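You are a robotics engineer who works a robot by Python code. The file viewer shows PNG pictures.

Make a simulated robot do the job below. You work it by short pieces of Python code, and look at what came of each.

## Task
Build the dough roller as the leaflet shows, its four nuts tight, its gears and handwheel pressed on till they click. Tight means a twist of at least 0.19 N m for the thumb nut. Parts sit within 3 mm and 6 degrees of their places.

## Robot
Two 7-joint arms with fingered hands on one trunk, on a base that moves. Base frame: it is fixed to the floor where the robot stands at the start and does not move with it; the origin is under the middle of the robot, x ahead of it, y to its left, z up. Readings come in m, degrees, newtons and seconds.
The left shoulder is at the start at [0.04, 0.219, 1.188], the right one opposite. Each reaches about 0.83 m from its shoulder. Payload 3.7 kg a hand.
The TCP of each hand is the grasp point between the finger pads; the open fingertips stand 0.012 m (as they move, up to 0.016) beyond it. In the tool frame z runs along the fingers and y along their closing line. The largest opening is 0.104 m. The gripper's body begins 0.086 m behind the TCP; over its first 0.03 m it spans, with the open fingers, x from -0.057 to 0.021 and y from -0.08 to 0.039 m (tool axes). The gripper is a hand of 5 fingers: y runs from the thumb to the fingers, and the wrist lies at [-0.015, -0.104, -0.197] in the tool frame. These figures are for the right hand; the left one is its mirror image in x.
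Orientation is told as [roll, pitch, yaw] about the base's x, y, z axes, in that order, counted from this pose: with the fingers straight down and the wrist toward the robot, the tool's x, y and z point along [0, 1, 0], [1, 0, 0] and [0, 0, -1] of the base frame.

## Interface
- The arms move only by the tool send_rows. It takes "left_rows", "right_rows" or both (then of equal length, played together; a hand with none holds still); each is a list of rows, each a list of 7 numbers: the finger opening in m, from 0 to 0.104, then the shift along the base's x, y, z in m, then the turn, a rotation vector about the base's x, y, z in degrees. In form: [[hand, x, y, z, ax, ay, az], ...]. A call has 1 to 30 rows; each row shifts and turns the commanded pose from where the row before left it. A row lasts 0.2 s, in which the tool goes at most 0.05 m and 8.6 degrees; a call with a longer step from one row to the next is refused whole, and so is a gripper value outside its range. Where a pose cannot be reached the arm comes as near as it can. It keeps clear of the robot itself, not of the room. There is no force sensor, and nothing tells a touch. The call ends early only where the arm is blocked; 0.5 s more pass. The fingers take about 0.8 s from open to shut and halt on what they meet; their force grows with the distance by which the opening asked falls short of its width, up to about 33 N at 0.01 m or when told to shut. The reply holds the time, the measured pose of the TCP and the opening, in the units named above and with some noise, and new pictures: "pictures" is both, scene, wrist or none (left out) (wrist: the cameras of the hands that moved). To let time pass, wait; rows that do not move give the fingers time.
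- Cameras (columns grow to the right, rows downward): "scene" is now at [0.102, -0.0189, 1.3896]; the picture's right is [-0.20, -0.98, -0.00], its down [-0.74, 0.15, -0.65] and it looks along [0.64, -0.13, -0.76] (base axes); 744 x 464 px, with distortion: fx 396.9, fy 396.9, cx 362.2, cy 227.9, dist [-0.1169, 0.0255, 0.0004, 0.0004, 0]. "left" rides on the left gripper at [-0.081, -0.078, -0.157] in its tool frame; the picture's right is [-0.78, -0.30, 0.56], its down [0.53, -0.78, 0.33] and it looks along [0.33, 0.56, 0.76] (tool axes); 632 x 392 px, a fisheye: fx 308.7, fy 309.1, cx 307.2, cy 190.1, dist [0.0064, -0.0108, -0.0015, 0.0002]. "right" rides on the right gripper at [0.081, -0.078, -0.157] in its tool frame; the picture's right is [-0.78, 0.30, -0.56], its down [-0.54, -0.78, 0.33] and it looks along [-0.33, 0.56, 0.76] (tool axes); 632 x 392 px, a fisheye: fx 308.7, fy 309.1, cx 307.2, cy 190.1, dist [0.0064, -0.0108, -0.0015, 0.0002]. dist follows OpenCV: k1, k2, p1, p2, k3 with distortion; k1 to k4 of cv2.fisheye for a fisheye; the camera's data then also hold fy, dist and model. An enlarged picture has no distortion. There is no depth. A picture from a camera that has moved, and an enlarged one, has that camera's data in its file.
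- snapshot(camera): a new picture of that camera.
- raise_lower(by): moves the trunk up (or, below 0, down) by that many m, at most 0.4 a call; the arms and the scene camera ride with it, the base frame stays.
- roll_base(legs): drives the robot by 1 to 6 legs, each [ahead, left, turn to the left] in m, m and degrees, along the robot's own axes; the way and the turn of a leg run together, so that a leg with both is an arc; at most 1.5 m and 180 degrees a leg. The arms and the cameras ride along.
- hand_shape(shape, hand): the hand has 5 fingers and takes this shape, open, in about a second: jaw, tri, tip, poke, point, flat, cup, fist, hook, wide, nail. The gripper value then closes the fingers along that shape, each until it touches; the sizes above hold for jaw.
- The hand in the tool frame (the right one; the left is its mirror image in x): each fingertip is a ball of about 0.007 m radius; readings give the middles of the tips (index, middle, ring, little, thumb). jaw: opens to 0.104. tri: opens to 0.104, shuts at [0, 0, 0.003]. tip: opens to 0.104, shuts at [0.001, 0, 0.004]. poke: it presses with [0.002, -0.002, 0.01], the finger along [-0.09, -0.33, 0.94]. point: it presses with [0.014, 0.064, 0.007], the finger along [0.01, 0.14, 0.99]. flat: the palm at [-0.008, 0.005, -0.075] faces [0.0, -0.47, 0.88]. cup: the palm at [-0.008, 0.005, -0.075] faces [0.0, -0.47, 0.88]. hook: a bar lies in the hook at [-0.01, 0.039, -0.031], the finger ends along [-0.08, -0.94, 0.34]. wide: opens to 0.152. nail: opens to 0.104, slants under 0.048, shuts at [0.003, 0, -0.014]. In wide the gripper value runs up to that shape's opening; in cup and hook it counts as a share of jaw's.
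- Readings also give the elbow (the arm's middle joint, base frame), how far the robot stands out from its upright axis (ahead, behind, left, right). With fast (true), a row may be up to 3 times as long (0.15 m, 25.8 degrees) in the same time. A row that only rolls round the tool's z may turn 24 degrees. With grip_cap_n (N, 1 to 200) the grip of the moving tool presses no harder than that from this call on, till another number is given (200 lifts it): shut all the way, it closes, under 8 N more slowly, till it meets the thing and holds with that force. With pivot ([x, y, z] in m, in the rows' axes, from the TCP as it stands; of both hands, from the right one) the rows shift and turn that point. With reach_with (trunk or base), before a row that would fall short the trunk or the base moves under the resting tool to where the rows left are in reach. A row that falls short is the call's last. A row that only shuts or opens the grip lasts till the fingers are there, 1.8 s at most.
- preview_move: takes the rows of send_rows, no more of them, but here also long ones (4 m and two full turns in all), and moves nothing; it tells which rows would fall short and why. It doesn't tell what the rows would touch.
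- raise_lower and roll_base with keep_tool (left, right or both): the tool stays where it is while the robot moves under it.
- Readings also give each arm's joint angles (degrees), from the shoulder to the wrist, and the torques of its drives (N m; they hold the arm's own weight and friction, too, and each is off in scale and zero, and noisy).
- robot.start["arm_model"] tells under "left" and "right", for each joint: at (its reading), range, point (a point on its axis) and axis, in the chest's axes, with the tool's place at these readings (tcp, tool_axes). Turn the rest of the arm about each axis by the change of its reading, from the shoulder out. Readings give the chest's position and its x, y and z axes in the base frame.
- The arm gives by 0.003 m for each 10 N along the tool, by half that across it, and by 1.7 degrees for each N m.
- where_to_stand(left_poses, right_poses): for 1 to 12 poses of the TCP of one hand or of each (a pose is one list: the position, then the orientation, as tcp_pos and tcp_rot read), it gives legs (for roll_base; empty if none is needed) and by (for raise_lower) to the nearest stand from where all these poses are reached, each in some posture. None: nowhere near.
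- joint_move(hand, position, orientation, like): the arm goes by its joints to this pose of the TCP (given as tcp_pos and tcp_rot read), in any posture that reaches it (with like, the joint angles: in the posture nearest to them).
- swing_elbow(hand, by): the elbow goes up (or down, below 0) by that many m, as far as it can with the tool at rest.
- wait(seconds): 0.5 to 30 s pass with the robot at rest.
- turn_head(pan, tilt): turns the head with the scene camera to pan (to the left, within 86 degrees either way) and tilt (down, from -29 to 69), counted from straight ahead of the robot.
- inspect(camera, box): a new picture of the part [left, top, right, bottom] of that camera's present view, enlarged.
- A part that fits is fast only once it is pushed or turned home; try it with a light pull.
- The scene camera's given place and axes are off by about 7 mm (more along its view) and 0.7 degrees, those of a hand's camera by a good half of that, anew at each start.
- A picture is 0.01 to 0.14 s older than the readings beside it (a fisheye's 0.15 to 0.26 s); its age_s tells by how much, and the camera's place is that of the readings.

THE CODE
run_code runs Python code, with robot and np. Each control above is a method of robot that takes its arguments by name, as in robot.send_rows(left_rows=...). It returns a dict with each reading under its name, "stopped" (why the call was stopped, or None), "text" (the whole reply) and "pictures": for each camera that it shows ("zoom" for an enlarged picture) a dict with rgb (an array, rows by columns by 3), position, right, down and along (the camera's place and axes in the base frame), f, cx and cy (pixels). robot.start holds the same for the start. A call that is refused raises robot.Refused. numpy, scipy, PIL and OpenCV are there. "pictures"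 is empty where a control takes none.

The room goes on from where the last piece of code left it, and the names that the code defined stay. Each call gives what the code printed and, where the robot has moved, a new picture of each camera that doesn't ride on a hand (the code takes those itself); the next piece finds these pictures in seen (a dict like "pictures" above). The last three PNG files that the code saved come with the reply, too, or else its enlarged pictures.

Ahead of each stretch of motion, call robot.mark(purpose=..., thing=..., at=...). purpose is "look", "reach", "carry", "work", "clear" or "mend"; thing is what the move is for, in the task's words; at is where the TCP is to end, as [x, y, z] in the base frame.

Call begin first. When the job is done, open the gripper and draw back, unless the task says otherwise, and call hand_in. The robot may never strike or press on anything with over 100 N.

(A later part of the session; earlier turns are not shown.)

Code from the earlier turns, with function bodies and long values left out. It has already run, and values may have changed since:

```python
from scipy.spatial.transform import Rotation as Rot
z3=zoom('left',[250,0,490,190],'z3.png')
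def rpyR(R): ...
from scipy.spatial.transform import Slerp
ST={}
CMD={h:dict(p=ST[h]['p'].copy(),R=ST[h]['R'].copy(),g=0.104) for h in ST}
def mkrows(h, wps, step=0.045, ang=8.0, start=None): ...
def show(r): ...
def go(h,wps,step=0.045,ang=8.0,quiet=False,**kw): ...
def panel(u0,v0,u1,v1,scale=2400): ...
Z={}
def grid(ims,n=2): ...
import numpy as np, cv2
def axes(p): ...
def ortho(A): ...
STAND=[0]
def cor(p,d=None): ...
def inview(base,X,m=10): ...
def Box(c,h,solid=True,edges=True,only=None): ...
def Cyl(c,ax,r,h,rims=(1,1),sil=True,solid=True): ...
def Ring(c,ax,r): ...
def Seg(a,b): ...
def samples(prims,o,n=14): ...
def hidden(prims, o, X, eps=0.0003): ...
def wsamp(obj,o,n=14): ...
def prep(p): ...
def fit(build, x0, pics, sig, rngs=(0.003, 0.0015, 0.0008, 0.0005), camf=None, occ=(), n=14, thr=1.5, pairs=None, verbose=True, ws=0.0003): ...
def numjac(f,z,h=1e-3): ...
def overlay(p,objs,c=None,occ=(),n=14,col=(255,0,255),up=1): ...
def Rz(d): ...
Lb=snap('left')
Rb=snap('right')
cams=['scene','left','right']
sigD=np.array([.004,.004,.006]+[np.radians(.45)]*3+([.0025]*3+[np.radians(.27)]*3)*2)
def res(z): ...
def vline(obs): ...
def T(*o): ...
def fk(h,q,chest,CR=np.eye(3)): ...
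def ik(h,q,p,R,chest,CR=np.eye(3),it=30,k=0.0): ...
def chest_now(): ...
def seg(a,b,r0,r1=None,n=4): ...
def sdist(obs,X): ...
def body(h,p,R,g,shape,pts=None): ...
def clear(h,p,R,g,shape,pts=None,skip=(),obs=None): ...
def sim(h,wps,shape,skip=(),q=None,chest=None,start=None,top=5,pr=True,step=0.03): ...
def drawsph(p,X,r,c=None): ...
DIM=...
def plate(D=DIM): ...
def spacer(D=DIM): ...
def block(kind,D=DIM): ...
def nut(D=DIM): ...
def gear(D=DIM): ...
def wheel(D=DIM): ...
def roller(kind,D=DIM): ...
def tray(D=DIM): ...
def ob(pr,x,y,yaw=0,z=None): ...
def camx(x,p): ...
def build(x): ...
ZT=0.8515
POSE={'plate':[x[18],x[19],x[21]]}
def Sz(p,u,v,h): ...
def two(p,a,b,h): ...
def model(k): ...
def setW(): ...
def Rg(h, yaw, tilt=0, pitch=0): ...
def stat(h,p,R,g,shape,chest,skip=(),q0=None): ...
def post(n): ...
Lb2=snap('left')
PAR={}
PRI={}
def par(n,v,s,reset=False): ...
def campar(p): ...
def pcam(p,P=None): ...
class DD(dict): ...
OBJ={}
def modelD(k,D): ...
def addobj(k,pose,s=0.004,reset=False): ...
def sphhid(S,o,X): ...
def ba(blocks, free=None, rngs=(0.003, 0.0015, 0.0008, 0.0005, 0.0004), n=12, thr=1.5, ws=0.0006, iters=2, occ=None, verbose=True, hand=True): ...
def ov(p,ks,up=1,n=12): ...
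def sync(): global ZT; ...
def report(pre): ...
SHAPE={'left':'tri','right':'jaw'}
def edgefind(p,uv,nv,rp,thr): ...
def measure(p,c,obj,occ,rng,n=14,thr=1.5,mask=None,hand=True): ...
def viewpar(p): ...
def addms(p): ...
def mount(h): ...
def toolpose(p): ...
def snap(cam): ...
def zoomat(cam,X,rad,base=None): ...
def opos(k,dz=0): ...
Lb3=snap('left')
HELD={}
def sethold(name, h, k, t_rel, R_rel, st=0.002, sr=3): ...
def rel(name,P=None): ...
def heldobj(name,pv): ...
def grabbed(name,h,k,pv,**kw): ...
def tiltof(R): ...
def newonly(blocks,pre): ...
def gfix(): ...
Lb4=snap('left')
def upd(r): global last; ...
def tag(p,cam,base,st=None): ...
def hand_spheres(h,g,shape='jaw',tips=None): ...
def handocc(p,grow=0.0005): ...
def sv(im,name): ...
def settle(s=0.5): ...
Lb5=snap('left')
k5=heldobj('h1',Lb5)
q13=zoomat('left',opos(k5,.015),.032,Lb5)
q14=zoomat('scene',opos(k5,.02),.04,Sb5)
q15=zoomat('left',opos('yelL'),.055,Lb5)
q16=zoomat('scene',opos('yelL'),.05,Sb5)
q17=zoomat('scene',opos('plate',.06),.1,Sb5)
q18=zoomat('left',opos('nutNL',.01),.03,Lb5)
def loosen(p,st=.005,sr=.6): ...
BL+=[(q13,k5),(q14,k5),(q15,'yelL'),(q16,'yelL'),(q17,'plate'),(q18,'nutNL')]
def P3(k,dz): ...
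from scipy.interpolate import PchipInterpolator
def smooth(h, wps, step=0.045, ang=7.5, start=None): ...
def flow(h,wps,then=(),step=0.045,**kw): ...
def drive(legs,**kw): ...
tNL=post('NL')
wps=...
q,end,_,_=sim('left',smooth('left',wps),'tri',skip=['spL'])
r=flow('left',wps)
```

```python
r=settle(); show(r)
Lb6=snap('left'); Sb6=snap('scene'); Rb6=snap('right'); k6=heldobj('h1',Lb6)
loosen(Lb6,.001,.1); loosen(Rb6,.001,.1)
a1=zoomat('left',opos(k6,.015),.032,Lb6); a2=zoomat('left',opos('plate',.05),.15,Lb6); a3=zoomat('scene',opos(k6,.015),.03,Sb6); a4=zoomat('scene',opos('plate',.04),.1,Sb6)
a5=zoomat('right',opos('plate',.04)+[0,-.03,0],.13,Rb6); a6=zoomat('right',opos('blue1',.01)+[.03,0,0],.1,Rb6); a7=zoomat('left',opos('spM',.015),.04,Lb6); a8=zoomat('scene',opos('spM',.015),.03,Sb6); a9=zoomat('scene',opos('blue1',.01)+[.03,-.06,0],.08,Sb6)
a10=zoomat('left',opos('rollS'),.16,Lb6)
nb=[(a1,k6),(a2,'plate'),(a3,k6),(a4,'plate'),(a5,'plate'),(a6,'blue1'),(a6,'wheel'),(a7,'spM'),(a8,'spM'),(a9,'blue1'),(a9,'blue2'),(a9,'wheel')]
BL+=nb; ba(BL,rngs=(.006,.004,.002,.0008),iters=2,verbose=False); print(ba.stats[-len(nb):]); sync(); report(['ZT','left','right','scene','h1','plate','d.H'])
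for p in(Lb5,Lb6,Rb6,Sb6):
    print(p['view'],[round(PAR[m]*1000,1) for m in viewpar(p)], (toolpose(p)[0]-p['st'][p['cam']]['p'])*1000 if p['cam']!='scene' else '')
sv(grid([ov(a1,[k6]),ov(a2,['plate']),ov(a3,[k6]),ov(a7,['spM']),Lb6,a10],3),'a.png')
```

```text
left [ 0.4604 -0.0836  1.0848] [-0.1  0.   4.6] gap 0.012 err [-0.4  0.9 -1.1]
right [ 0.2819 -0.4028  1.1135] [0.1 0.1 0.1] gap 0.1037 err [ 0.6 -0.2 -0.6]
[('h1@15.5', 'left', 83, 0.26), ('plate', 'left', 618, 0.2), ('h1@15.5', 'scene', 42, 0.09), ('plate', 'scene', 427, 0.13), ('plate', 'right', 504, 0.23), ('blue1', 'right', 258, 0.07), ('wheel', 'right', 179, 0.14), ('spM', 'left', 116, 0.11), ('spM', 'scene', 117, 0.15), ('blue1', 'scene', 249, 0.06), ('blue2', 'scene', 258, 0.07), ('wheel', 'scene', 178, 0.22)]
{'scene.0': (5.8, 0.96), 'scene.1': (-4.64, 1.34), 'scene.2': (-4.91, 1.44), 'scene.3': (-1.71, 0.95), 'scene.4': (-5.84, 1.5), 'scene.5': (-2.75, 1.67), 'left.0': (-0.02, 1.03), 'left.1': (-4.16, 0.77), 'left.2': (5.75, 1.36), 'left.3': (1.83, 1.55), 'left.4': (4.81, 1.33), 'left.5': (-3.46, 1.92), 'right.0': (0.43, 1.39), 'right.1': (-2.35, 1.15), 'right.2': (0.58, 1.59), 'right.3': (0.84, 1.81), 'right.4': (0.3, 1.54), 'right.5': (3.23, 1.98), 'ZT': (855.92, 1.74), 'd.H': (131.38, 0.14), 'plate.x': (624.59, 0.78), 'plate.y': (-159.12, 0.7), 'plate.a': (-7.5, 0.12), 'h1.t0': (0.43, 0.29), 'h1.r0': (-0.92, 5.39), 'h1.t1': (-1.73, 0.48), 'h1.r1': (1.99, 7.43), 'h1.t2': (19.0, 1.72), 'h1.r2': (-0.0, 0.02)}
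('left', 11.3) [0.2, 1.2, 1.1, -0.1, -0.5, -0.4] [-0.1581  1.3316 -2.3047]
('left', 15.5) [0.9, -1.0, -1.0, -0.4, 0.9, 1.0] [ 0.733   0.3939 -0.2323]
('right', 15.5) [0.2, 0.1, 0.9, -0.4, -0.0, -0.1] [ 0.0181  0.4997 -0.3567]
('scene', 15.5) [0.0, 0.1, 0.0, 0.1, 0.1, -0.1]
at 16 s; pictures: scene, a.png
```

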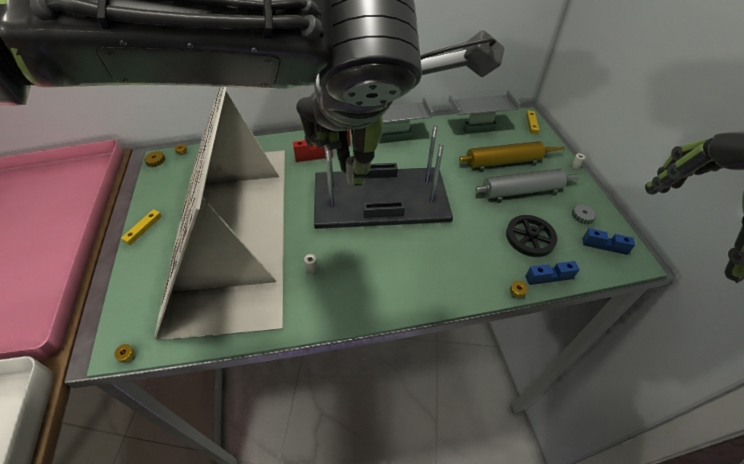

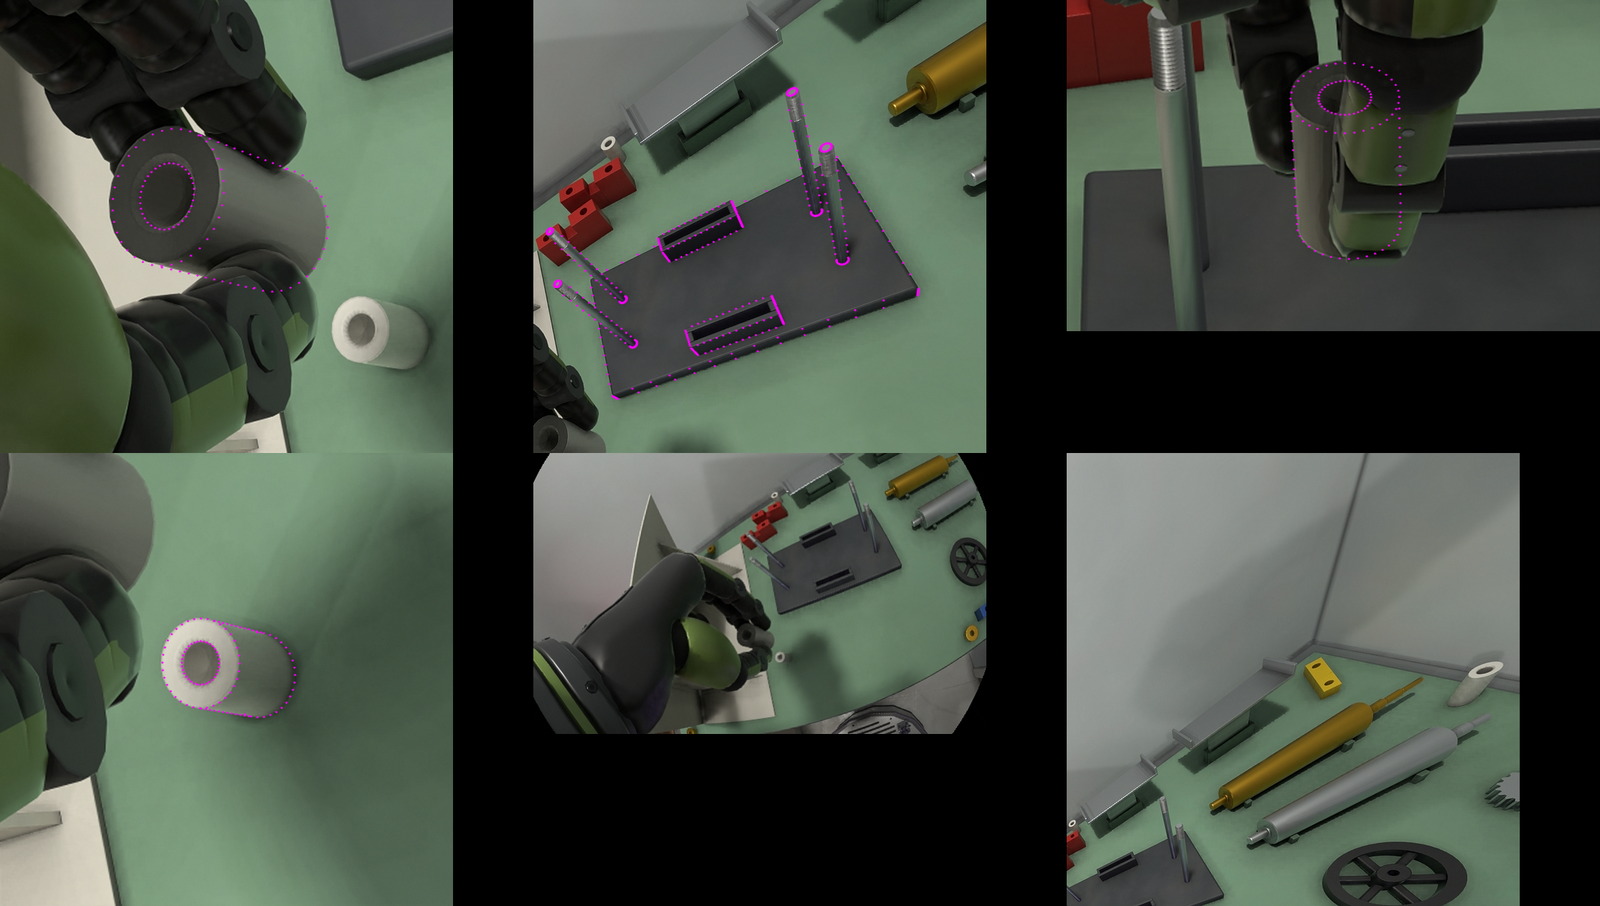

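```python
r=drive([[0.15,0.02,0]]); show(r); print(r['text'])
```

```text
stand [0.1465 0.0206 0.1   ] None [0.1509, 0.0167, 1.1888]
left [ 0.6119 -0.0634  1.0851] [-0.1  0.1  4.7] gap 0.0106 err [0. 0. 0.]
right [ 0.4332 -0.382   1.1121] [0.1 0.1 0.1] gap 0.1037 err [0. 0. 0.]
t: 17.6
left_tcp_pos: [0.6119, -0.0634, 1.0851]
left_tcp_rot: [-0.1, 0.1, 4.7]
left_finger_gap: 0.0106
left_shape: tri
left_fingertips: [[-0.0093, 0.0097, 0.0036], [0.0083, 0.011, 0.0034], [0.025, -0.0047, -0.0657], [0.0363, -0.005, -0.0701], [-0.0008, -0.016, 0.0034]]
left_joint angles: [118.7, 2.4, -102.5, 95.5, 80.7, -80.9, 98.9]
left_joint torques: [14.25, 0.86, 6.52, -2.85, -0.55, -0.25, -0.05]
left_elbow: [0.4724, 0.2342, 1.3377]
right_tcp_pos: [0.4332, -0.382, 1.1121]
right_tcp_rot: [0.1, 0.1, 0.1]
right_finger_gap: 0.1037
right_shape: jaw
right_fingertips: [[0.0064, 0.058, 0.0029], [-0.0109, 0.0593, 0.0042], [-0.0277, 0.0587, -0.0005], [-0.0433, 0.0566, -0.0193], [0.0001, -0.0589, 0.0017]]
right_joint angles: [71.2, 120.7, -47.8, 135.4, 102.1, -66.2, 22.2]
right_joint torques: [1.08, 3.78, 4.56, -3.18, -0.21, 0.75, 0.07]
right_elbow: [0.0535, -0.4795, 1.2501]
trunk travel left (down, up): [-0.426, 0.046]
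robot x, y, heading: [0.1465, 0.0206, 0.1]
stands out: [0.512, 0.326, 0.276, 0.574]
chest position: [0.1509, 0.0167, 1.1888]
chest axes: [[1.0, 0.0002, -0.0015], [-0.0002, 1.0, 0.002], [0.0015, -0.002, 1.0]]
head pan, tilt: [-11.2, 49.2]
at 18 s; pictures: scene
```

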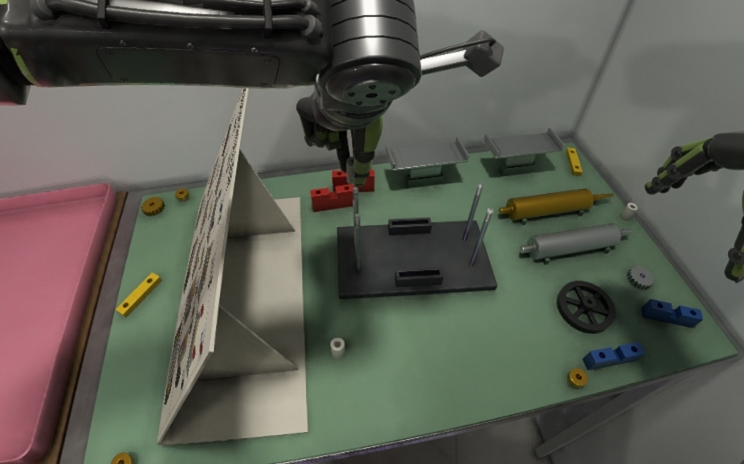

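```python
lib5=r'''
SC={}
def standpar(p):
    s=p.get('stand',0)
    if s==0: return []
    if s not in SC: SC[s]=np.array(list(last['robot x, y, heading'][:2])+[0.])
    return [par(f'st{s}.x',0,.004),par(f'st{s}.y',0,.004),par(f'st{s}.h',0,np.radians(.3))]
def viewpar(p):
    st,sr=(0.0005,0.06) if p['cam']=='scene' else (0.001,0.1)
    return [par(f"v{p['view']}.{i}",0,(st if i<3 else np.radians(sr))) for i in range(6)]+standpar(p)
def vcorr(p,P,d0):
    vp=viewpar(p); c=cor(p,d0+np.array([P[n] for n in vp[:6]]))
    if len(vp)>6:
        x,y,a=[P[n] for n in vp[6:]]; ca,sa=np.cos(a),np.sin(a); R=np.array([[ca,-sa,0],[sa,ca,0],[0,0,1]]); o=SC[p['stand']]
        c['position']=R@(c['position']-o)+o+[x,y,0]
        for q in('right','down','along'): c[q]=R@c[q]
    return c
def pcam(p,P=None):
    P=P or PAR
    return vcorr(p,P,np.array([P[n] for n in campar(p)]))
def toolpose(p,P=None):
    c=vcorr(p,P or PAR,np.zeros(6)); mp,mB=p.setdefault('mount',mount(p['cam'])); R=axes(c)@mB.T
    return c['position']-R@mp,R
def heldobj(name,pv):
    key=f"{name}@{pv['view'][1]}"; k=HELD[name]['k']; vp=viewpar(pv); base={q:pv[q] for q in('position','right','down','along','B','cam','view','stand')}
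    def f(P):
        D=DD(P); pr=modelD(k,D); f.used=D.used
        tp,R=toolpose(base,P); t,Rr=rel(name,P)
        return (pr,tp+R@t,R@Rr)
    f(PAR); OBJ[key]=(f,vp+[f'{name}.{a}{i}' for a in'tr' for i in range(3)]+['d.'+u for u in f.used]); return key
def rehold(new,old,st=.001,sr=2):
    t,R=rel(old); sethold(new,HELD[old]['h'],HELD[old]['k'],t,R,st,sr)
def loosen(p,st=.005,sr=.6):
    for i,m in enumerate(viewpar(p)[:6]): PRI[m]=(0,st if i<3 else np.radians(sr))
def ppost(n):
    pr,t,R=OBJ[PLATE[0]][0](PAR); sx=-1 if n[0]=='N' else 1; sy=1 if n[1]=='L' else -1
    return t+R@np.array([sx*PAR['d.b'],sy*PAR['d.a'],PAR['d.T']+PAR['d.H']])
PLATE=['plate']
'''
open('lib5.py','w').write(lib5); exec(lib5)
t_,R_=rel('h1'); tgt=ppost('NL')+[0,0,.010]-CMD['left']['R']@t_
r=go('left',[(tgt,None,None,.03)],quiet=True); r=settle(); show(r)
Lb7=snap('left'); Sb7=snap('scene'); Rb7=snap('right'); rehold('h1b','h1'); k7=heldobj('h1b',Lb7); X=ppost('NL')
b1=zoomat('left',X+[0,0,.012],.036,Lb7); b2=zoomat('left',opos('plate',.05),.14,Lb7); b3=zoomat('scene',X+[0,0,.01],.04,Sb7); b4=zoomat('scene',opos('plate',.05),.11,Sb7); b5=zoomat('right',X,.04,Rb7); b6=zoomat('right',opos('plate',.04)+[0,-.03,0],.12,Rb7)
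sv(grid([ov(b1,[k7,'plate']),ov(b2,['plate']),ov(b3,[k7,'plate']),ov(b4,['plate']),ov(b5,[k7,'plate']),Rb7],3),'a.png')
```

```text
left [ 0.6105 -0.0625  1.0301] [-0.1  0.   4.6] gap 0.0106 err [-2.1  1.8  0.1]
right [ 0.4318 -0.3826  1.1138] [0.1 0.1 0.1] gap 0.1037 err [-1.4 -0.6  1.7]
at 19 s; pictures: scene, a.png
```

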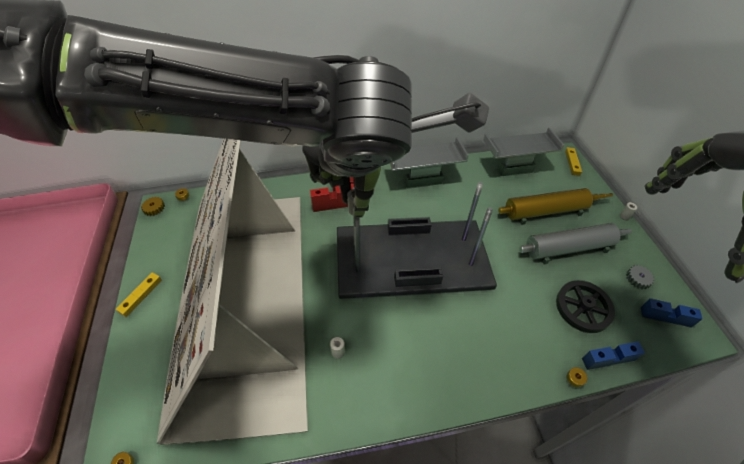

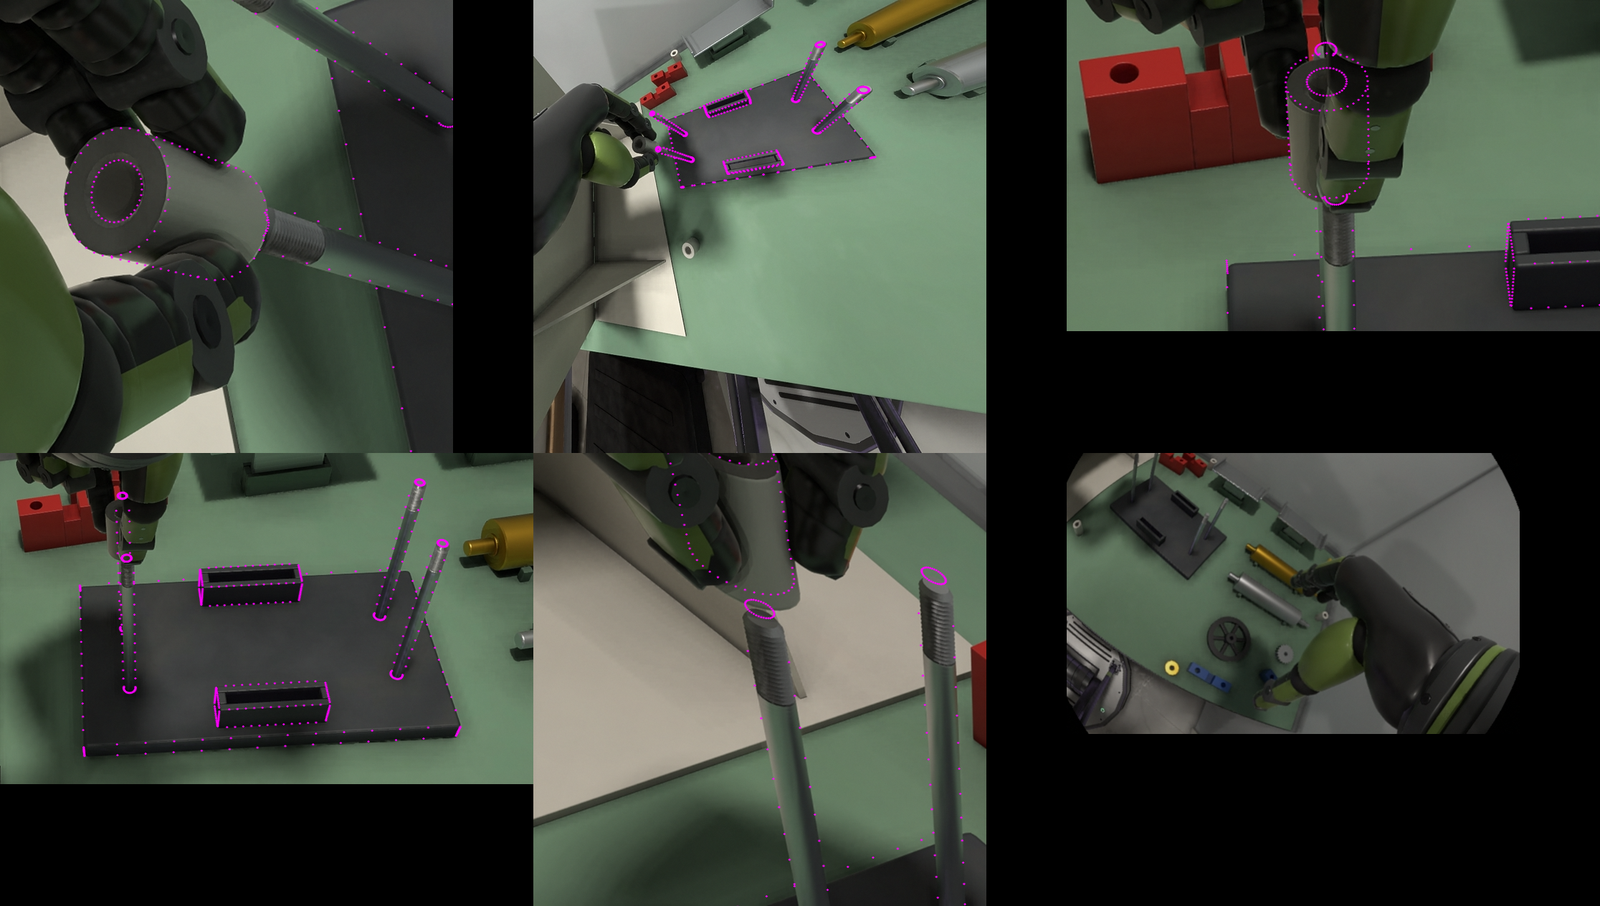

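```python
nb=[(b1,k7),(b1,'plate'),(b3,k7),(b3,'plate'),(b4,'plate'),(b5,k7),(b5,'plate'),(b6,'plate'),(b2,'plate')]
ba(nb,free=newonly(nb,['h1b']),rngs=(.005,.003,.002,.0008))
BL+=nb; ba(BL,rngs=(.002,.0008),verbose=False); print(ba.stats[-len(nb):]); report(['ZT','left','right','scene','h1b','plate','st1'])
def axoff(k,X):
    _,t,R=OBJ[k][0](PAR); return (t-X)*1000,tiltof(R)
print(axoff(k7,ppost('NL')))
sv(grid([ov(b1,[k7,'plate']),ov(b3,[k7,'plate']),ov(b5,[k7,'plate'])],3),'a.png')
```

```text
[('h1b@19.0', 'left', 85, 0.2), ('plate', 'left', 58, 0.15), ('h1b@19.0', 'scene', 39, 0.09), ('plate', 'scene', 92, 0.18), ('plate', 'scene', 528, 0.16), ('h1b@19.0', 'right', 50, 0.12), ('plate', 'right', 108, 0.25), ('plate', 'right', 547, 0.22), ('plate', 'left', 556, 0.46)]
[('h1b@19.0', 'left', 84, 0.19), ('plate', 'left', 58, 0.17), ('h1b@19.0', 'scene', 39, 0.11), ('plate', 'scene', 91, 0.17), ('plate', 'scene', 528, 0.16), ('h1b@19.0', 'right', 48, 0.11), ('plate', 'right', 108, 0.25), ('plate', 'right', 549, 0.2), ('plate', 'left', 555, 0.43)]
{'scene.0': (5.77, 0.92), 'scene.1': (-4.83, 0.91), 'scene.2': (-5.25, 0.92), 'scene.3': (-1.63, 0.83), 'scene.4': (-5.82, 1.44), 'scene.5': (-2.84, 1.61), 'left.0': (-0.02, 0.61), 'left.1': (-4.05, 0.55), 'left.2': (5.69, 0.76), 'left.3': (2.29, 1.43), 'left.4': (4.7, 1.2), 'left.5': (-3.39, 1.8), 'right.0': (0.79, 1.07), 'right.1': (-2.63, 0.93), 'right.2': (-0.11, 1.11), 'right.3': (1.44, 1.61), 'right.4': (0.62, 1.31), 'right.5': (2.97, 1.84), 'ZT': (856.26, 0.98), 'plate.x': (624.62, 0.71), 'plate.y': (-159.09, 0.66), 'plate.a': (-7.5, 0.12), 'h1b.t0': (0.28, 0.36), 'h1b.r0': (-6.95, 4.94), 'h1b.t1': (-1.62, 0.49), 'h1b.r1': (3.72, 8.29), 'h1b.t2': (19.09, 0.87), 'h1b.r2': (-0.0, 0.02), 'st1.x': (0.78, 0.61), 'st1.y': (0.93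, 0.76), 'st1.h': (-1.05, 1.12)}
(array([0.1583, 1.5865, 9.0863]), array([0.2652, 0.5913]))
at 19 s; pictures: a.png
```

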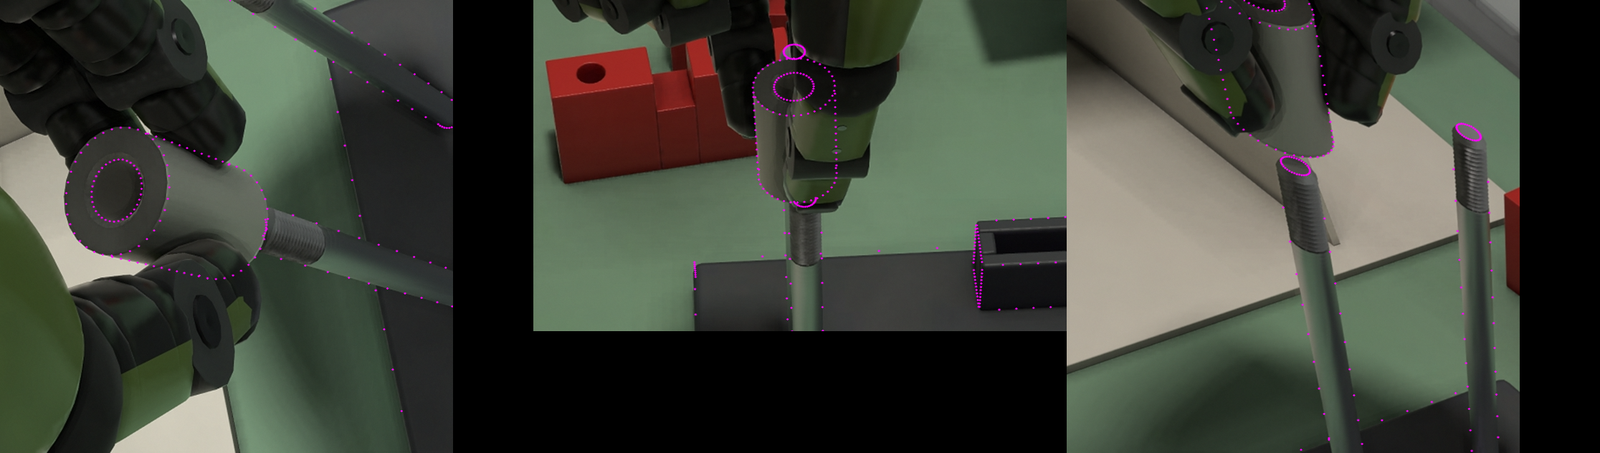

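```python
def nudge(h,goal,step=.01,R=None,g=None,quiet=True):
    # shift so that the TCP reading comes to goal
    r=go(h,[(CMD[h]['p']+np.array(goal)-ST[h]['p'],R,g,step)],quiet=True)
    print('left to go mm',np.round((np.array(goal)-ST[h]['p'])*1000,1),'gap',r[h+'_finger_gap'],'rot',r[h+'_tcp_rot']); return r
off,_=axoff(k7,ppost('NL')); g0=ST['left']['p']-off/1000   # reading at which the spacer's foot is on the post's top
nudge('left',g0+[0,0,.003],.004)
nudge('left',g0+[0,0,-.008],.004); r=settle(); print((g0-ST['left']['p'])*1000,r['left_fingertips'])
Lb8=snap('left'); Rb8=snap('right'); k8=heldobj('h1b',Lb8)
c1=zoomat('left',X+[0,0,.005],.036,Lb8); c2=zoomat('right',X,.04,Rb8)
sv(grid([ov(c1,[k8,'plate']),ov(c2,[k8,'plate'])],2),'a.png')
```

```text
left to go mm [-1.3 -0.4 -0.1] gap 0.0106 rot [-0.1, 0.0, 4.7]
left to go mm [-0.1  0.2 -1.5] gap 0.0105 rot [-0.1, 0.0, 4.7]
[0.0417 0.2135 6.6137] [[-0.0093, 0.0097, 0.0036], [0.0083, 0.0111, 0.0045], [0.025, -0.0047, -0.0657], [0.0363, -0.005, -0.0701], [-0.0004, -0.0147, 0.0031]]
at 22 s; pictures: scene, a.png
```

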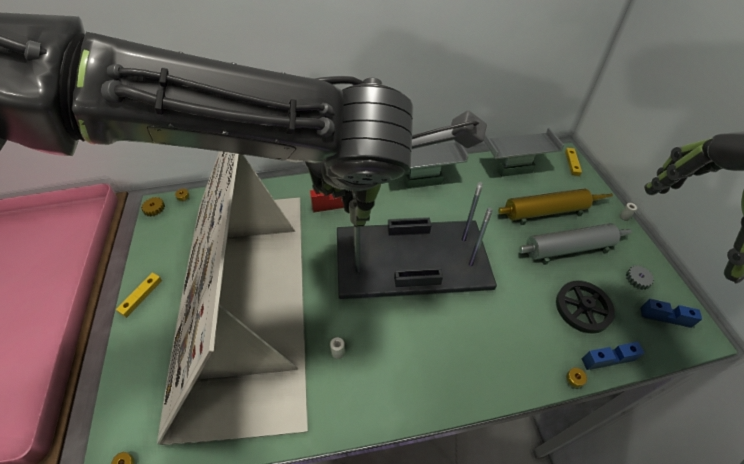

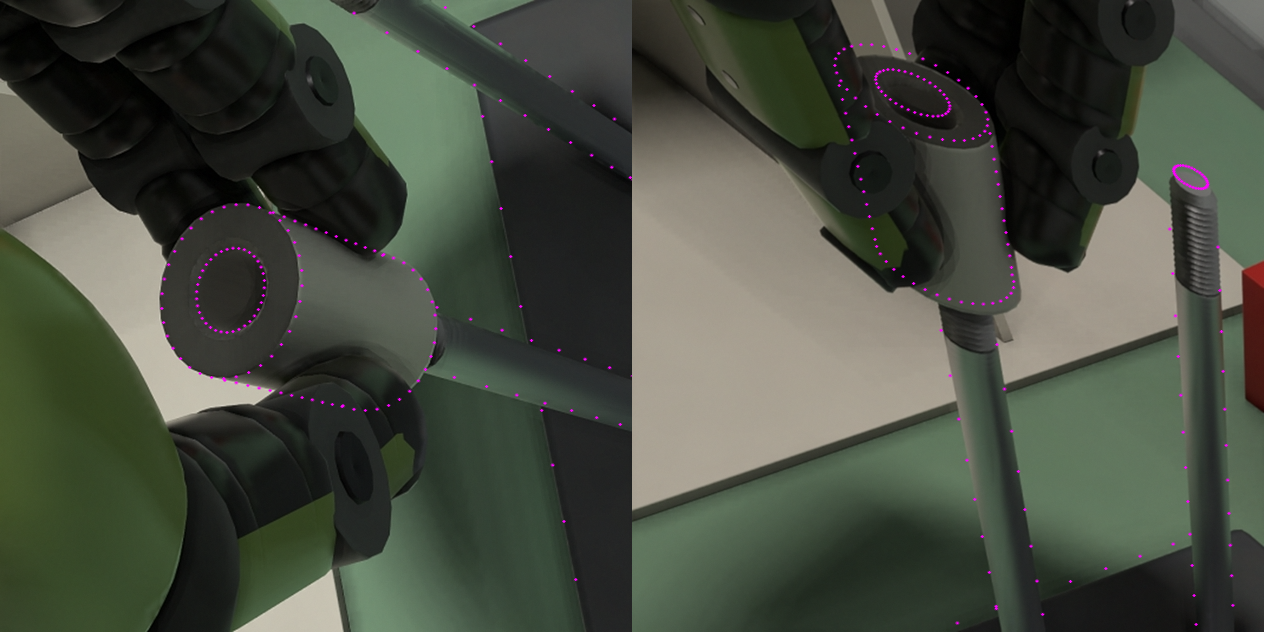

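```python
goal=g0+[0,0,-.052]
print(clear('left',goal,CMD['left']['R'],.026,'tri',skip=['spL'])[:3])
nudge('left',goal,.012)
robot.mark(purpose='clear',thing='spacer',at=list(map(float,goal+[0,0,.10])))
r=go('left',[(None,None,.026)],quiet=True); print(r['left_fingertips'],r['left_finger_gap'])
r=settle()
Sb9=snap('scene'); c3=zoomat('scene',X+[0,0,-.06],.08,Sb9); sv(c3,'a.png')
```

```text
[(5, 'plate', 'index'), (85, 'board', 'flange'), (102, 'table', 'middletip')]
left to go mm [1.3 1.  1. ] gap 0.0102 rot [-0.1, 0.1, 4.6]
[[-0.0089, 0.0203, 0.0045], [0.0095, 0.0209, 0.0041], [0.0251, -0.0058, -0.0581], [0.0366, -0.0077, -0.0633], [-0.0004, -0.0206, 0.003]] 0.0261
at 25 s; pictures: scene, a.png
```

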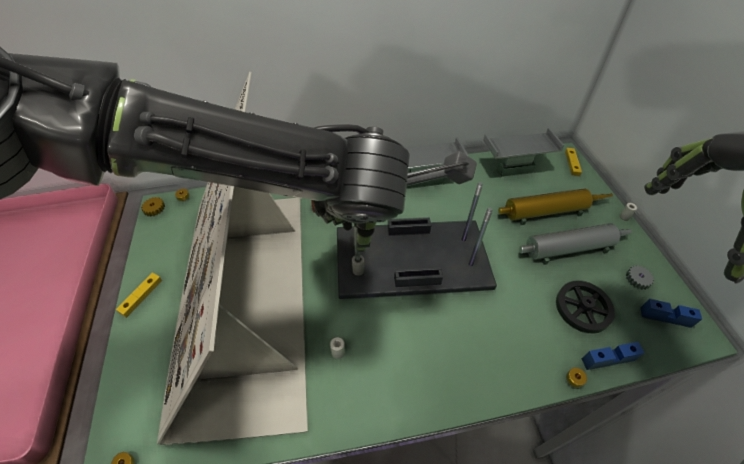

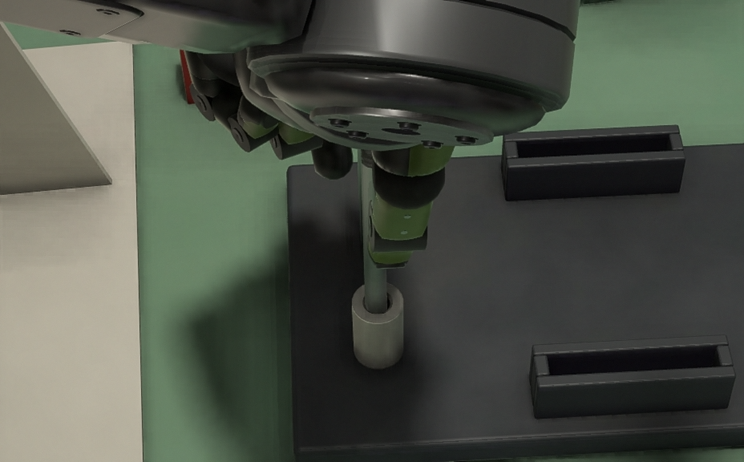

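```python
POSE['spL']=list(ppost('NL')[:2])+[0,ZT+DIM['T']]; sync()
lw=[(CMD['left']['p']+[0,0,.07],None,.026),((0.585,-0.03,1.15),Rg('left',-5),None),((0.55,0.07,1.19),Rg('left',-20),None),((0.52,0.18,1.19),Rg('left',-35),.04)]
sim('left',smooth('left',lw),'tri',skip=['spL'])
pM=P3('spM',.0195)
for yaw in(30,45,60,75):
    w=[((0.46,-0.22,1.08),Rg('right',yaw/2),.06),(pM+[0,0,.08],Rg('right',yaw),.04),(pM,None,.036)]
    print(yaw,end=' '); q,end,_,_=sim('right',smooth('right',w),'tri',skip=['spM','table'],top=3)
    print(robot.preview_move(right_rows=mkrows('right',smooth('right',w),ang=8.5)[0])['text'].split('\n')[0])
    for y2 in(-30,-10,83):
        pn='NR' if y2<50 else 'FL'
        print('    ',pn,y2,end=' '); sim('right',smooth('right',[(pM+[0,-.02,.1],None,.01),(ppost(pn)+[0,0,.06],Rg('right',y2),None),(ppost(pn)+[0,0,-.035],None,None)],start=end),'tri',skip=['spM','table'],top=2,q=q,start=end)
```

```text
left n 20 ikerr 0.000 q [123.  60. -84. 124. 103. -77.  34.] elbow [0.34 0.51 1.29] [(8, 'plate', 'thumbtip', 0), (56, 'board', 'middletip', 14), (113, 'gusset', 'little', 0), (121, 'table', 'middletip', 0), (141, 'spM', 'thumbtip', 0)]
30 right n 24 ikerr 0.027 q [ 58.  36. -87. 135.  27. -82.  67.] elbow [ 0.42 -0.37  1.05] [(29, 'gusset', 'indextip', 23), (36, 'board', 'camera', 19), (48, 'plate', 'little', 23)]
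right hand would fall short: row 3, 4, 5, 6, 7, 8, 9, 10, 11, 12 (row 3: joint 4 at its end (1 is at the shoulder); short by 0.032 m and 3.0 degrees; another posture of the arm reaches the last pose; with reach_with the robot looks for a place from which the rows are in reach)
     NR -30 right n 25 ikerr 0.000 q [ 70.  61. -73. 129.  45. -98.  92.] elbow [ 0.35 -0.47  1.14] [(0, 'plate', 'thumbtip', 23), (42, 'gusset', 'indextip', 0)]
     NR -10 right n 22 ikerr 0.000 q [ 66.  68. -68. 130.  48. -82.  71.] elbow [ 0.32 -0.49  1.14] [(0, 'plate', 'thumbtip', 20), (42, 'gusset', 'indextip', 0)]
     FL 83 right n 22 ikerr 0.000 q [ 72.  36. -67.  86.  97. -72. -39.] elbow [ 0.45 -0.37  1.11] [(0, 'plate', 'thumbtip', 20), (43, 'gusset', 'indextip', 0)]
45 right n 24 ikerr 0.019 q [ 53.  40. -79. 134.  34. -72.  46.] elbow [ 0.4  -0.39  1.04] [(26, 'gusset', 'indextip', 23), (45, 'plate', 'little', 23), (48, 'rightwall', 'upper', 6)]
right hand would fall short: row 3, 4, 5, 6, 7, 8, 9, 10, 11, 12 (row 3: joint 4 at its end (1 is at the shoulder); short by 0.012 m and 1.0 degrees; another posture of the arm reaches the last pose; with reach_with the robot looks for a place from which the rows are in reach)
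     NR -30 right n 28 ikerr 0.000 q [  67.   61.  -69.  129.   44. -100.   90.] elbow [ 0.35 -0.47  1.13] [(0, 'plate', 'thumbtip', 26), (37, 'gusset', 'index', 0)]
     NR -10 right n 24 ikerr 0.000 q [ 61.  67. -63. 130.  47. -84.  69.] elbow [ 0.32 -0.48  1.13] [(0, 'plate', 'thumbtip', 22), (37, 'gusset', 'index', 0)]
     FL 83 right n 20 ikerr 0.000 q [ 70.  35. -63.  86.  95. -74. -39.] elbow [ 0.45 -0.36  1.1 ] [(0, 'plate', 'thumbtip', 18), (38, 'gusset', 'index', 0)]
60 right n 24 ikerr 0.009 q [ 50.  41. -73. 130.  46. -66.  23.] elbow [ 0.39 -0.39  1.03] [(23, 'gusset', 'index', 23), (45, 'plate', 'little', 23), (48, 'rightwall', 'upper', 6)]
right hand would fall short: row 4, 5, 6, 7, 8, 9 (row 4: joint 4 at its end (1 is at the shoulder); short by 0.011 m and 2.0 degrees; another posture of the arm reaches the last pose; with reach_with the robot looks for a place from which the rows are in reach)
     NR -30 right n 32 ikerr 0.000 q [  65.   60.  -67.  129.   44. -100.   89.] elbow [ 0.35 -0.46  1.12] [(0, 'plate', 'thumbtip', 30), (31, 'gusset', 'index', 0)]
     NR -10 right n 27 ikerr 0.000 q [ 58.  67. -59. 130.  47. -85.  68.] elbow [ 0.32 -0.48  1.12] [(0, 'plate', 'thumbtip', 25), (31, 'gusset', 'index', 0)]
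     FL 83 right n 19 ikerr 0.000 q [ 68.  34. -60.  86.  93. -76. -39.] elbow [ 0.45 -0.36  1.1 ] [(0, 'plate', 'thumbtip', 17), (31, 'gusset', 'index', 0)]
75 right n 26 ikerr 0.000 q [ 51.  42. -71. 125.  60. -62.   2.] elbow [ 0.39 -0.39  1.04] [(18, 'gusset', 'index', 25), (48, 'rightwall', 'upper', 8), (50, 'plate', 'little', 25)]
right hand would fall short: row 8, 9, 10 (row 8: the arm would meet the other arm; short by 0.016 m and 2.0 degrees; another posture of the arm reaches the last pose; with reach_with the robot looks for a place from which the rows are in reach)
     NR -30 right n 36 ikerr 0.000 q [  65.   60.  -67.  129.   44. -100.   90.] elbow [ 0.35 -0.46  1.12] [(0, 'plate', 'thumbtip', 34), (27, 'gusset', 'index', 0)]
     NR -10 right n 31 ikerr 0.000 q [ 58.  67. -59. 130.  47. -85.  68.] elbow [ 0.32 -0.48  1.12] [(0, 'plate', 'thumbtip', 29), (27, 'gusset', 'index', 0)]
     FL 83 right n 18 ikerr 0.000 q [ 68.  34. -60.  86.  93. -76. -39.] elbow [ 0.45 -0.36  1.09] [(0, 'plate', 'thumbtip', 16), (28, 'gusset', 'index', 0)]
at 25 s; pictures: scene
```

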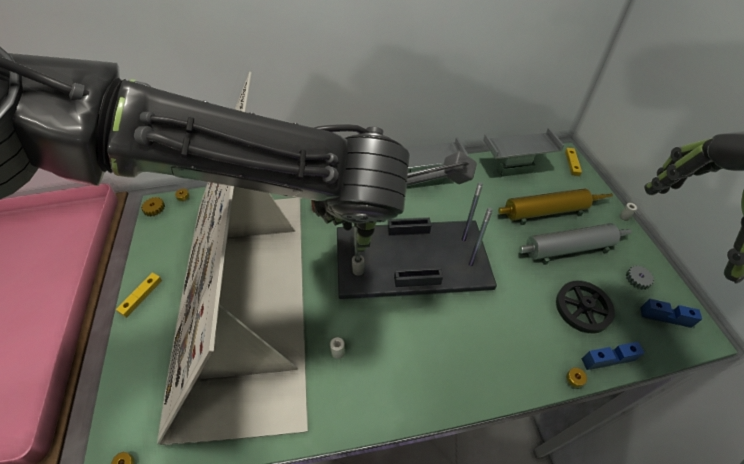

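```python
def both(lw,rw,ldelay=0,rdelay=0,preview=False,**kw):
    lr,le=mkrows('left',lw,ang=8.5); rr,re=mkrows('right',rw,ang=8.5)
    lr=[[CMD['left']['g']]+[0.]*6]*ldelay+lr; rr=[[CMD['right']['g']]+[0.]*6]*rdelay+rr; n=max(len(lr),len(rr))
    lr+=[[le['g']]+[0.]*6]*(n-len(lr)); rr+=[[re['g']]+[0.]*6]*(n-len(rr))
    if preview: return robot.preview_move(left_rows=lr[:30],right_rows=rr[:30])['text'].split('\n')[0]
    for i in range(0,n,30):
        r=robot.send_rows(left_rows=lr[i:i+30],right_rows=rr[i:i+30],**kw); upd(r)
        if r['stopped']:
            for h,e in(('left',le),('right',re)): CMD[h]=dict(p=ST[h]['p'].copy(),R=ST[h]['R'].copy(),g=e['g'])
            show(r); raise RuntimeError('stopped')
    CMD['left'],CMD['right']=le,re; return r
def prev(h,w):
    rows=mkrows(h,w,ang=8.5)[0]; return robot.preview_move(**{h+'_rows':rows[:30]})['text'].split('\n')[0]
rw=[((0.52,-0.25,1.09),Rg('right',45),.07),((0.50,-0.09,1.02),Rg('right',75),.05),(pM+[0,-.001,.075],Rg('right',80),.042)]
sim('right',smooth('right',rw)+[(pM,None,.036)],'tri',skip=['spM','table'])
t=both(smooth('left',lw),smooth('right',rw),rdelay=3,preview=True); print(t)
if t.startswith('every'):
    robot.mark(purpose='reach',thing='spacer',at=list(map(float,pM)))
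    r=robot.hand_shape(shape='tri',hand='right'); upd(r); SHAPE['right']='tri'
    r=both(smooth('left',lw),smooth('right',rw),rdelay=3); r=settle(); show(r); print(r['right_joint angles'],r['right_elbow'],r['left_joint angles'])
```

```text
right n 29 ikerr 0.000 q [ 51.  41. -70. 124.  65. -62.  -6.] elbow [ 0.39 -0.39  1.04] [(17, 'gusset', 'index', 28), (48, 'rightwall', 'upper', 7), (52, 'plate', 'little', 28), (74, 'spL', 'little', 28), (83, 'blue1', 'upper', 28)]
every row is in reach
left [0.5199 0.1824 1.1918] [ -0.1   0.  -35.1] gap 0.0382 err [-0.1  2.4  1.8]
right [ 0.4852 -0.0108  0.9527] [-0.3 -0.1 79.7] gap 0.0406 err [-0.2  2.   1.9]
[58.6, 40.2, -63.5, 128.4, 73.6, -70.9, 0.2] [0.4115, -0.3929, 1.0657] [123.2, 60.8, -83.6, 124.5, 103.8, -77.6, 34.1]
at 31 s; pictures: scene
```

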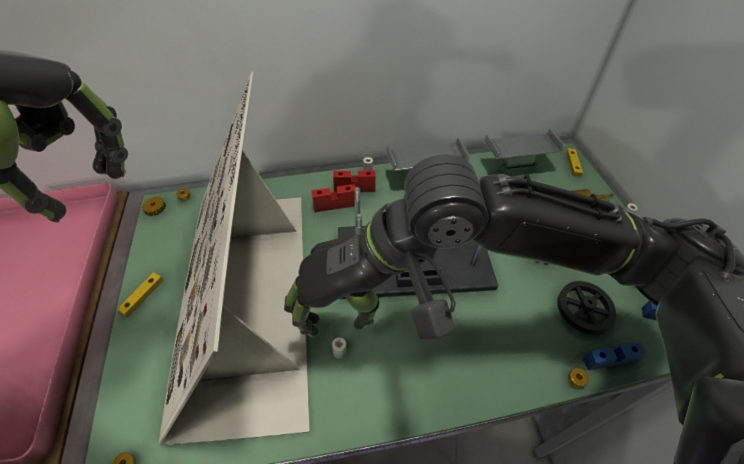

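```python
def look(specs):
    B={}; nb=[]; ps=[]
    for cam,X,rad,ks in specs:
        if cam not in B: B[cam]=snap(cam)
        p=zoomat(cam,X,rad,B[cam]); p['ks']=ks; ps.append(p); nb+=[(p,k) for k in ks]
    return B,ps,nb
def showps(ps,n=3,name='a.png'): sv(grid([ov(p,p['ks']) for p in ps],n),name)
def armocc(h):
    ch,CR=chest_now(); pts=fk(h,last[h+'_joint angles'],ch,CR)[2]
    return np.array(seg(pts[5],pts[4],.04,.04,9)+seg(pts[4],pts[3],.045,.06,4)+seg(pts[3],pts[1],.06,.06,8))
_tag0=tag
def tag(p,cam,base,st=None):
    _tag0(p,cam,base,st); p['arms']=np.vstack([armocc(h) for h in('left','right')]); return p
_ho=handocc
def handocc(p,grow=0.0005):
    if 'hocc' not in p:
        S=_ho(p,grow)
        if 'arms' in p:
            A=p['arms']; A=A[np.linalg.norm(A[:,:3]-p['position'],axis=1)>A[:,3]+.01]; S=np.vstack([S,A])
        for h,s in p['st'].items():
            if h!=p['cam']: S=np.vstack([S,list(s['p']+s['R']@[.086*(1 if h=='right' else -1),-.086,-.168])+[.022]])
        p['hocc']=S
    return p['hocc']
for k in('red1','red2','spF','nutB','spR'): addobj(k,POSE[k],.01,reset=True)
B,ps,nb=look([('right',opos('spM',.015),.032,['spM']),('right',opos('plate',.04)+[0,.05,0],.1,['plate']),('scene',opos('spM',.015),.03,['spM']),('scene',opos('red2',.02),.06,['red1','red2','spF']),('left',opos('red2',.02),.07,['red1','red2','spF']),('left',ppost('NL')+[.02,0,-.06],.08,['plate'])])
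nb+=[(Z['s_red'],'red1'),(Z['s_red'],'red2'),(Z['s_red'],'spF'),(a2,'red1'),(a2,'red2'),(a2,'spF'),(z3,'red1'),(z3,'red2'),(z3,'spF')]
ba(nb,free=newonly(nb[:10],['red','spF','d.red']),rngs=(.008,.005,.003,.002,.0008),verbose=False)
BL+=nb; ba(BL,rngs=(.002,.0008),verbose=False); print(ba.stats[-len(nb):]); report(['ZT','left','right','red','spF','d.red']); sync()
for c in('left','right'): print(c,(toolpose(B[c])[0]-ST[c]['p'])*1000)
showps(ps)
```

```text
[('spM', 'right', 116, 0.09), ('plate', 'right', 178, 0.18), ('spM', 'scene', 116, 0.08), ('red1', 'scene', 246, 0.06), ('red2', 'scene', 233, 0.05), ('spF', 'scene', 94, 0.23), ('red1', 'left', 189, 0.05), ('red2', 'left', 241, 0.06), ('spF', 'left', 106, 0.28), ('plate', 'left', 260, 0.2), ('red1', 'scene', 253, 0.08), ('red2', 'scene', 243, 0.07), ('spF', 'scene', 87, 0.21), ('red1', 'left', 237, 0.15), ('red2', 'left', 243, 0.14), ('spF', 'left', 103, 0.28), ('red1', 'left', 238, 0.24), ('red2', 'left', 242, 0.22), ('spF', 'left', 101, 0.29)]
{'left.0': (-0.42, 0.59), 'left.1': (-4.19, 0.5), 'left.2': (6.18, 0.74), 'left.3': (2.65, 1.19), 'left.4': (5.35, 0.99), 'left.5': (-3.54, 1.44), 'right.0': (-0.1, 0.85), 'right.1': (-3.73, 0.73), 'right.2': (0.33, 0.95), 'right.3': (1.76, 1.33), 'right.4': (0.65, 1.17), 'right.5': (3.06, 1.5), 'ZT': (856.21, 0.97), 'd.red': (40.79, 0.1), 'red1.x': (774.41, 0.6), 'red1.y': (-46.81, 0.78), 'red1.a': (-89.41, 0.16), 'red2.x': (812.24, 0.63), 'red2.y': (-91.59, 0.83), 'red2.a': (-100.02, 0.16), 'spF.x': (858.8, 0.69), 'spF.y': (-127.43, 0.9), 'spF.a': (-0.0, 0.0)}
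left [ 0.3049  0.7781 -1.4358]
right [-2.3883  0.548  -0.2962]
at 31 s; pictures: a.png
```

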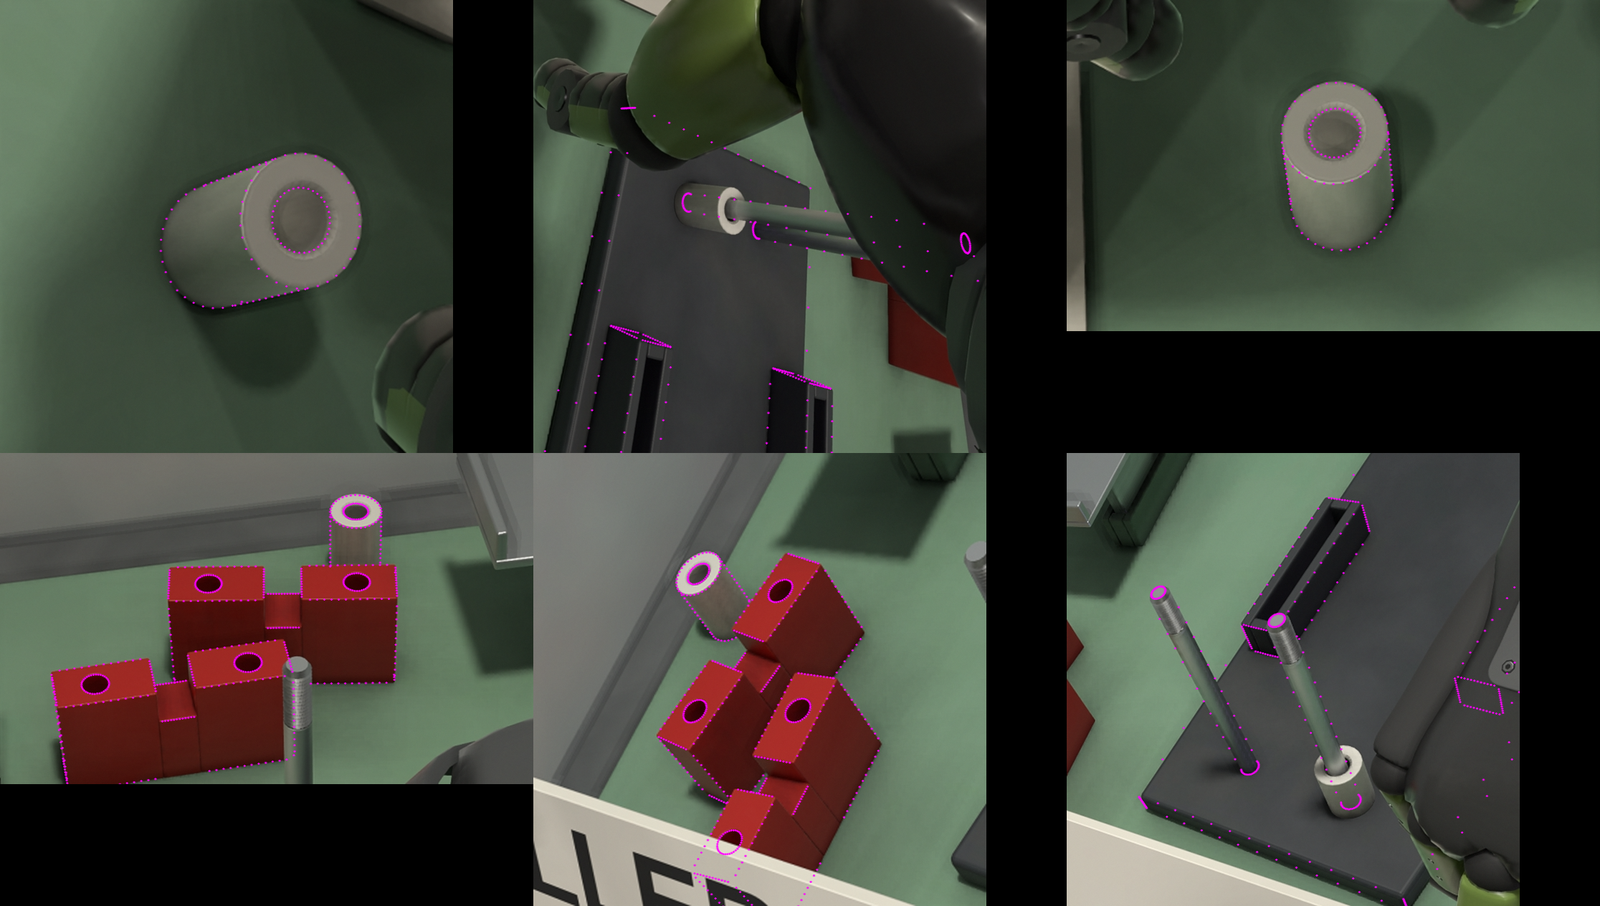

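```python
def aim(h,pv,k,loc,tl=(0,0,0)):
    # reading at which the point loc of object k sits at tl in the tool frame
    tp,tR=toolpose(pv); _,t,R=OBJ[k][0](PAR); return pv['st'][h]['p']+(t+R@np.array(loc,float)-tR@np.array(tl,float)-tp)
goal=aim('right',B['right'],'spM',[0,0,.0195],[0,-.001,0]); print(goal)
nudge('right',goal+[0,0,.018],.03,g=.036); nudge('right',goal,.01)
def grab_rel(name,h,pv,k,tl_shift=(0,0,0),**kw):
    tp,tR=toolpose(pv); tp=tp+ST[h]['p']-pv['st'][h]['p']; tR=ST[h]['R']@pv['st'][h]['R'].T@tR; _,t,R=OBJ[k][0](PAR)
    sethold(name,h,k,tR.T@(t-tp)+tl_shift,tR.T@R,**kw); print('in tool',rel(name)[0]*1000)
grab_rel('h2','right',B['right'],'spM')
robot.mark(purpose='carry',thing='spacer',at=list(map(float,ppost('FL')+[0,0,-.035])))
r=go('right',[(None,None,0.0)],grip_cap_n=8,quiet=True); print(r['right_fingertips'],r['right_finger_gap'])
t_,R_=rel('h2'); R2=Rg('right',80); tgt=ppost('FL')+[0,0,.011]-R2@t_
w=[(CMD['right']['p']+[0,-.003,.05],None,None),((0.53,-0.04,1.02),None,None),((0.61,-0.065,1.055),R2,None),(tgt+[-.003,0,.015],None,None),(tgt,None,None)]
sim('right',smooth('right',w),'tri',skip=['spM','table'])
```

```text
[ 0.4887 -0.011   0.876 ]
left to go mm [2.  0.6 0.5] gap 0.0362 rot [0.0, 0.1, 79.8]
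left to go mm [-1.8  2.1 -1. ] gap 0.0362 rot [0.1, 0.1, 79.8]
in tool [ 2.0539  0.8002 20.4983]
[[0.0087, 0.0096, 0.004], [-0.009, 0.0063, 0.0024], [-0.025, -0.007, -0.0559], [-0.0361, -0.0076, -0.0616], [0.0002, -0.0166, 0.003]] 0.0099
right n 16 ikerr 0.000 q [ 73.  34. -56.  87.  94. -81. -32.] elbow [ 0.46 -0.36  1.12] [(22, 'plate', 'indextip', 15), (34, 'gusset', 'index', 0), (75, 'spL', 'little', 0), (78, 'board', 'palm', 6), (90, 'blue1', 'upper', 0)]
at 34 s; pictures: scene
```

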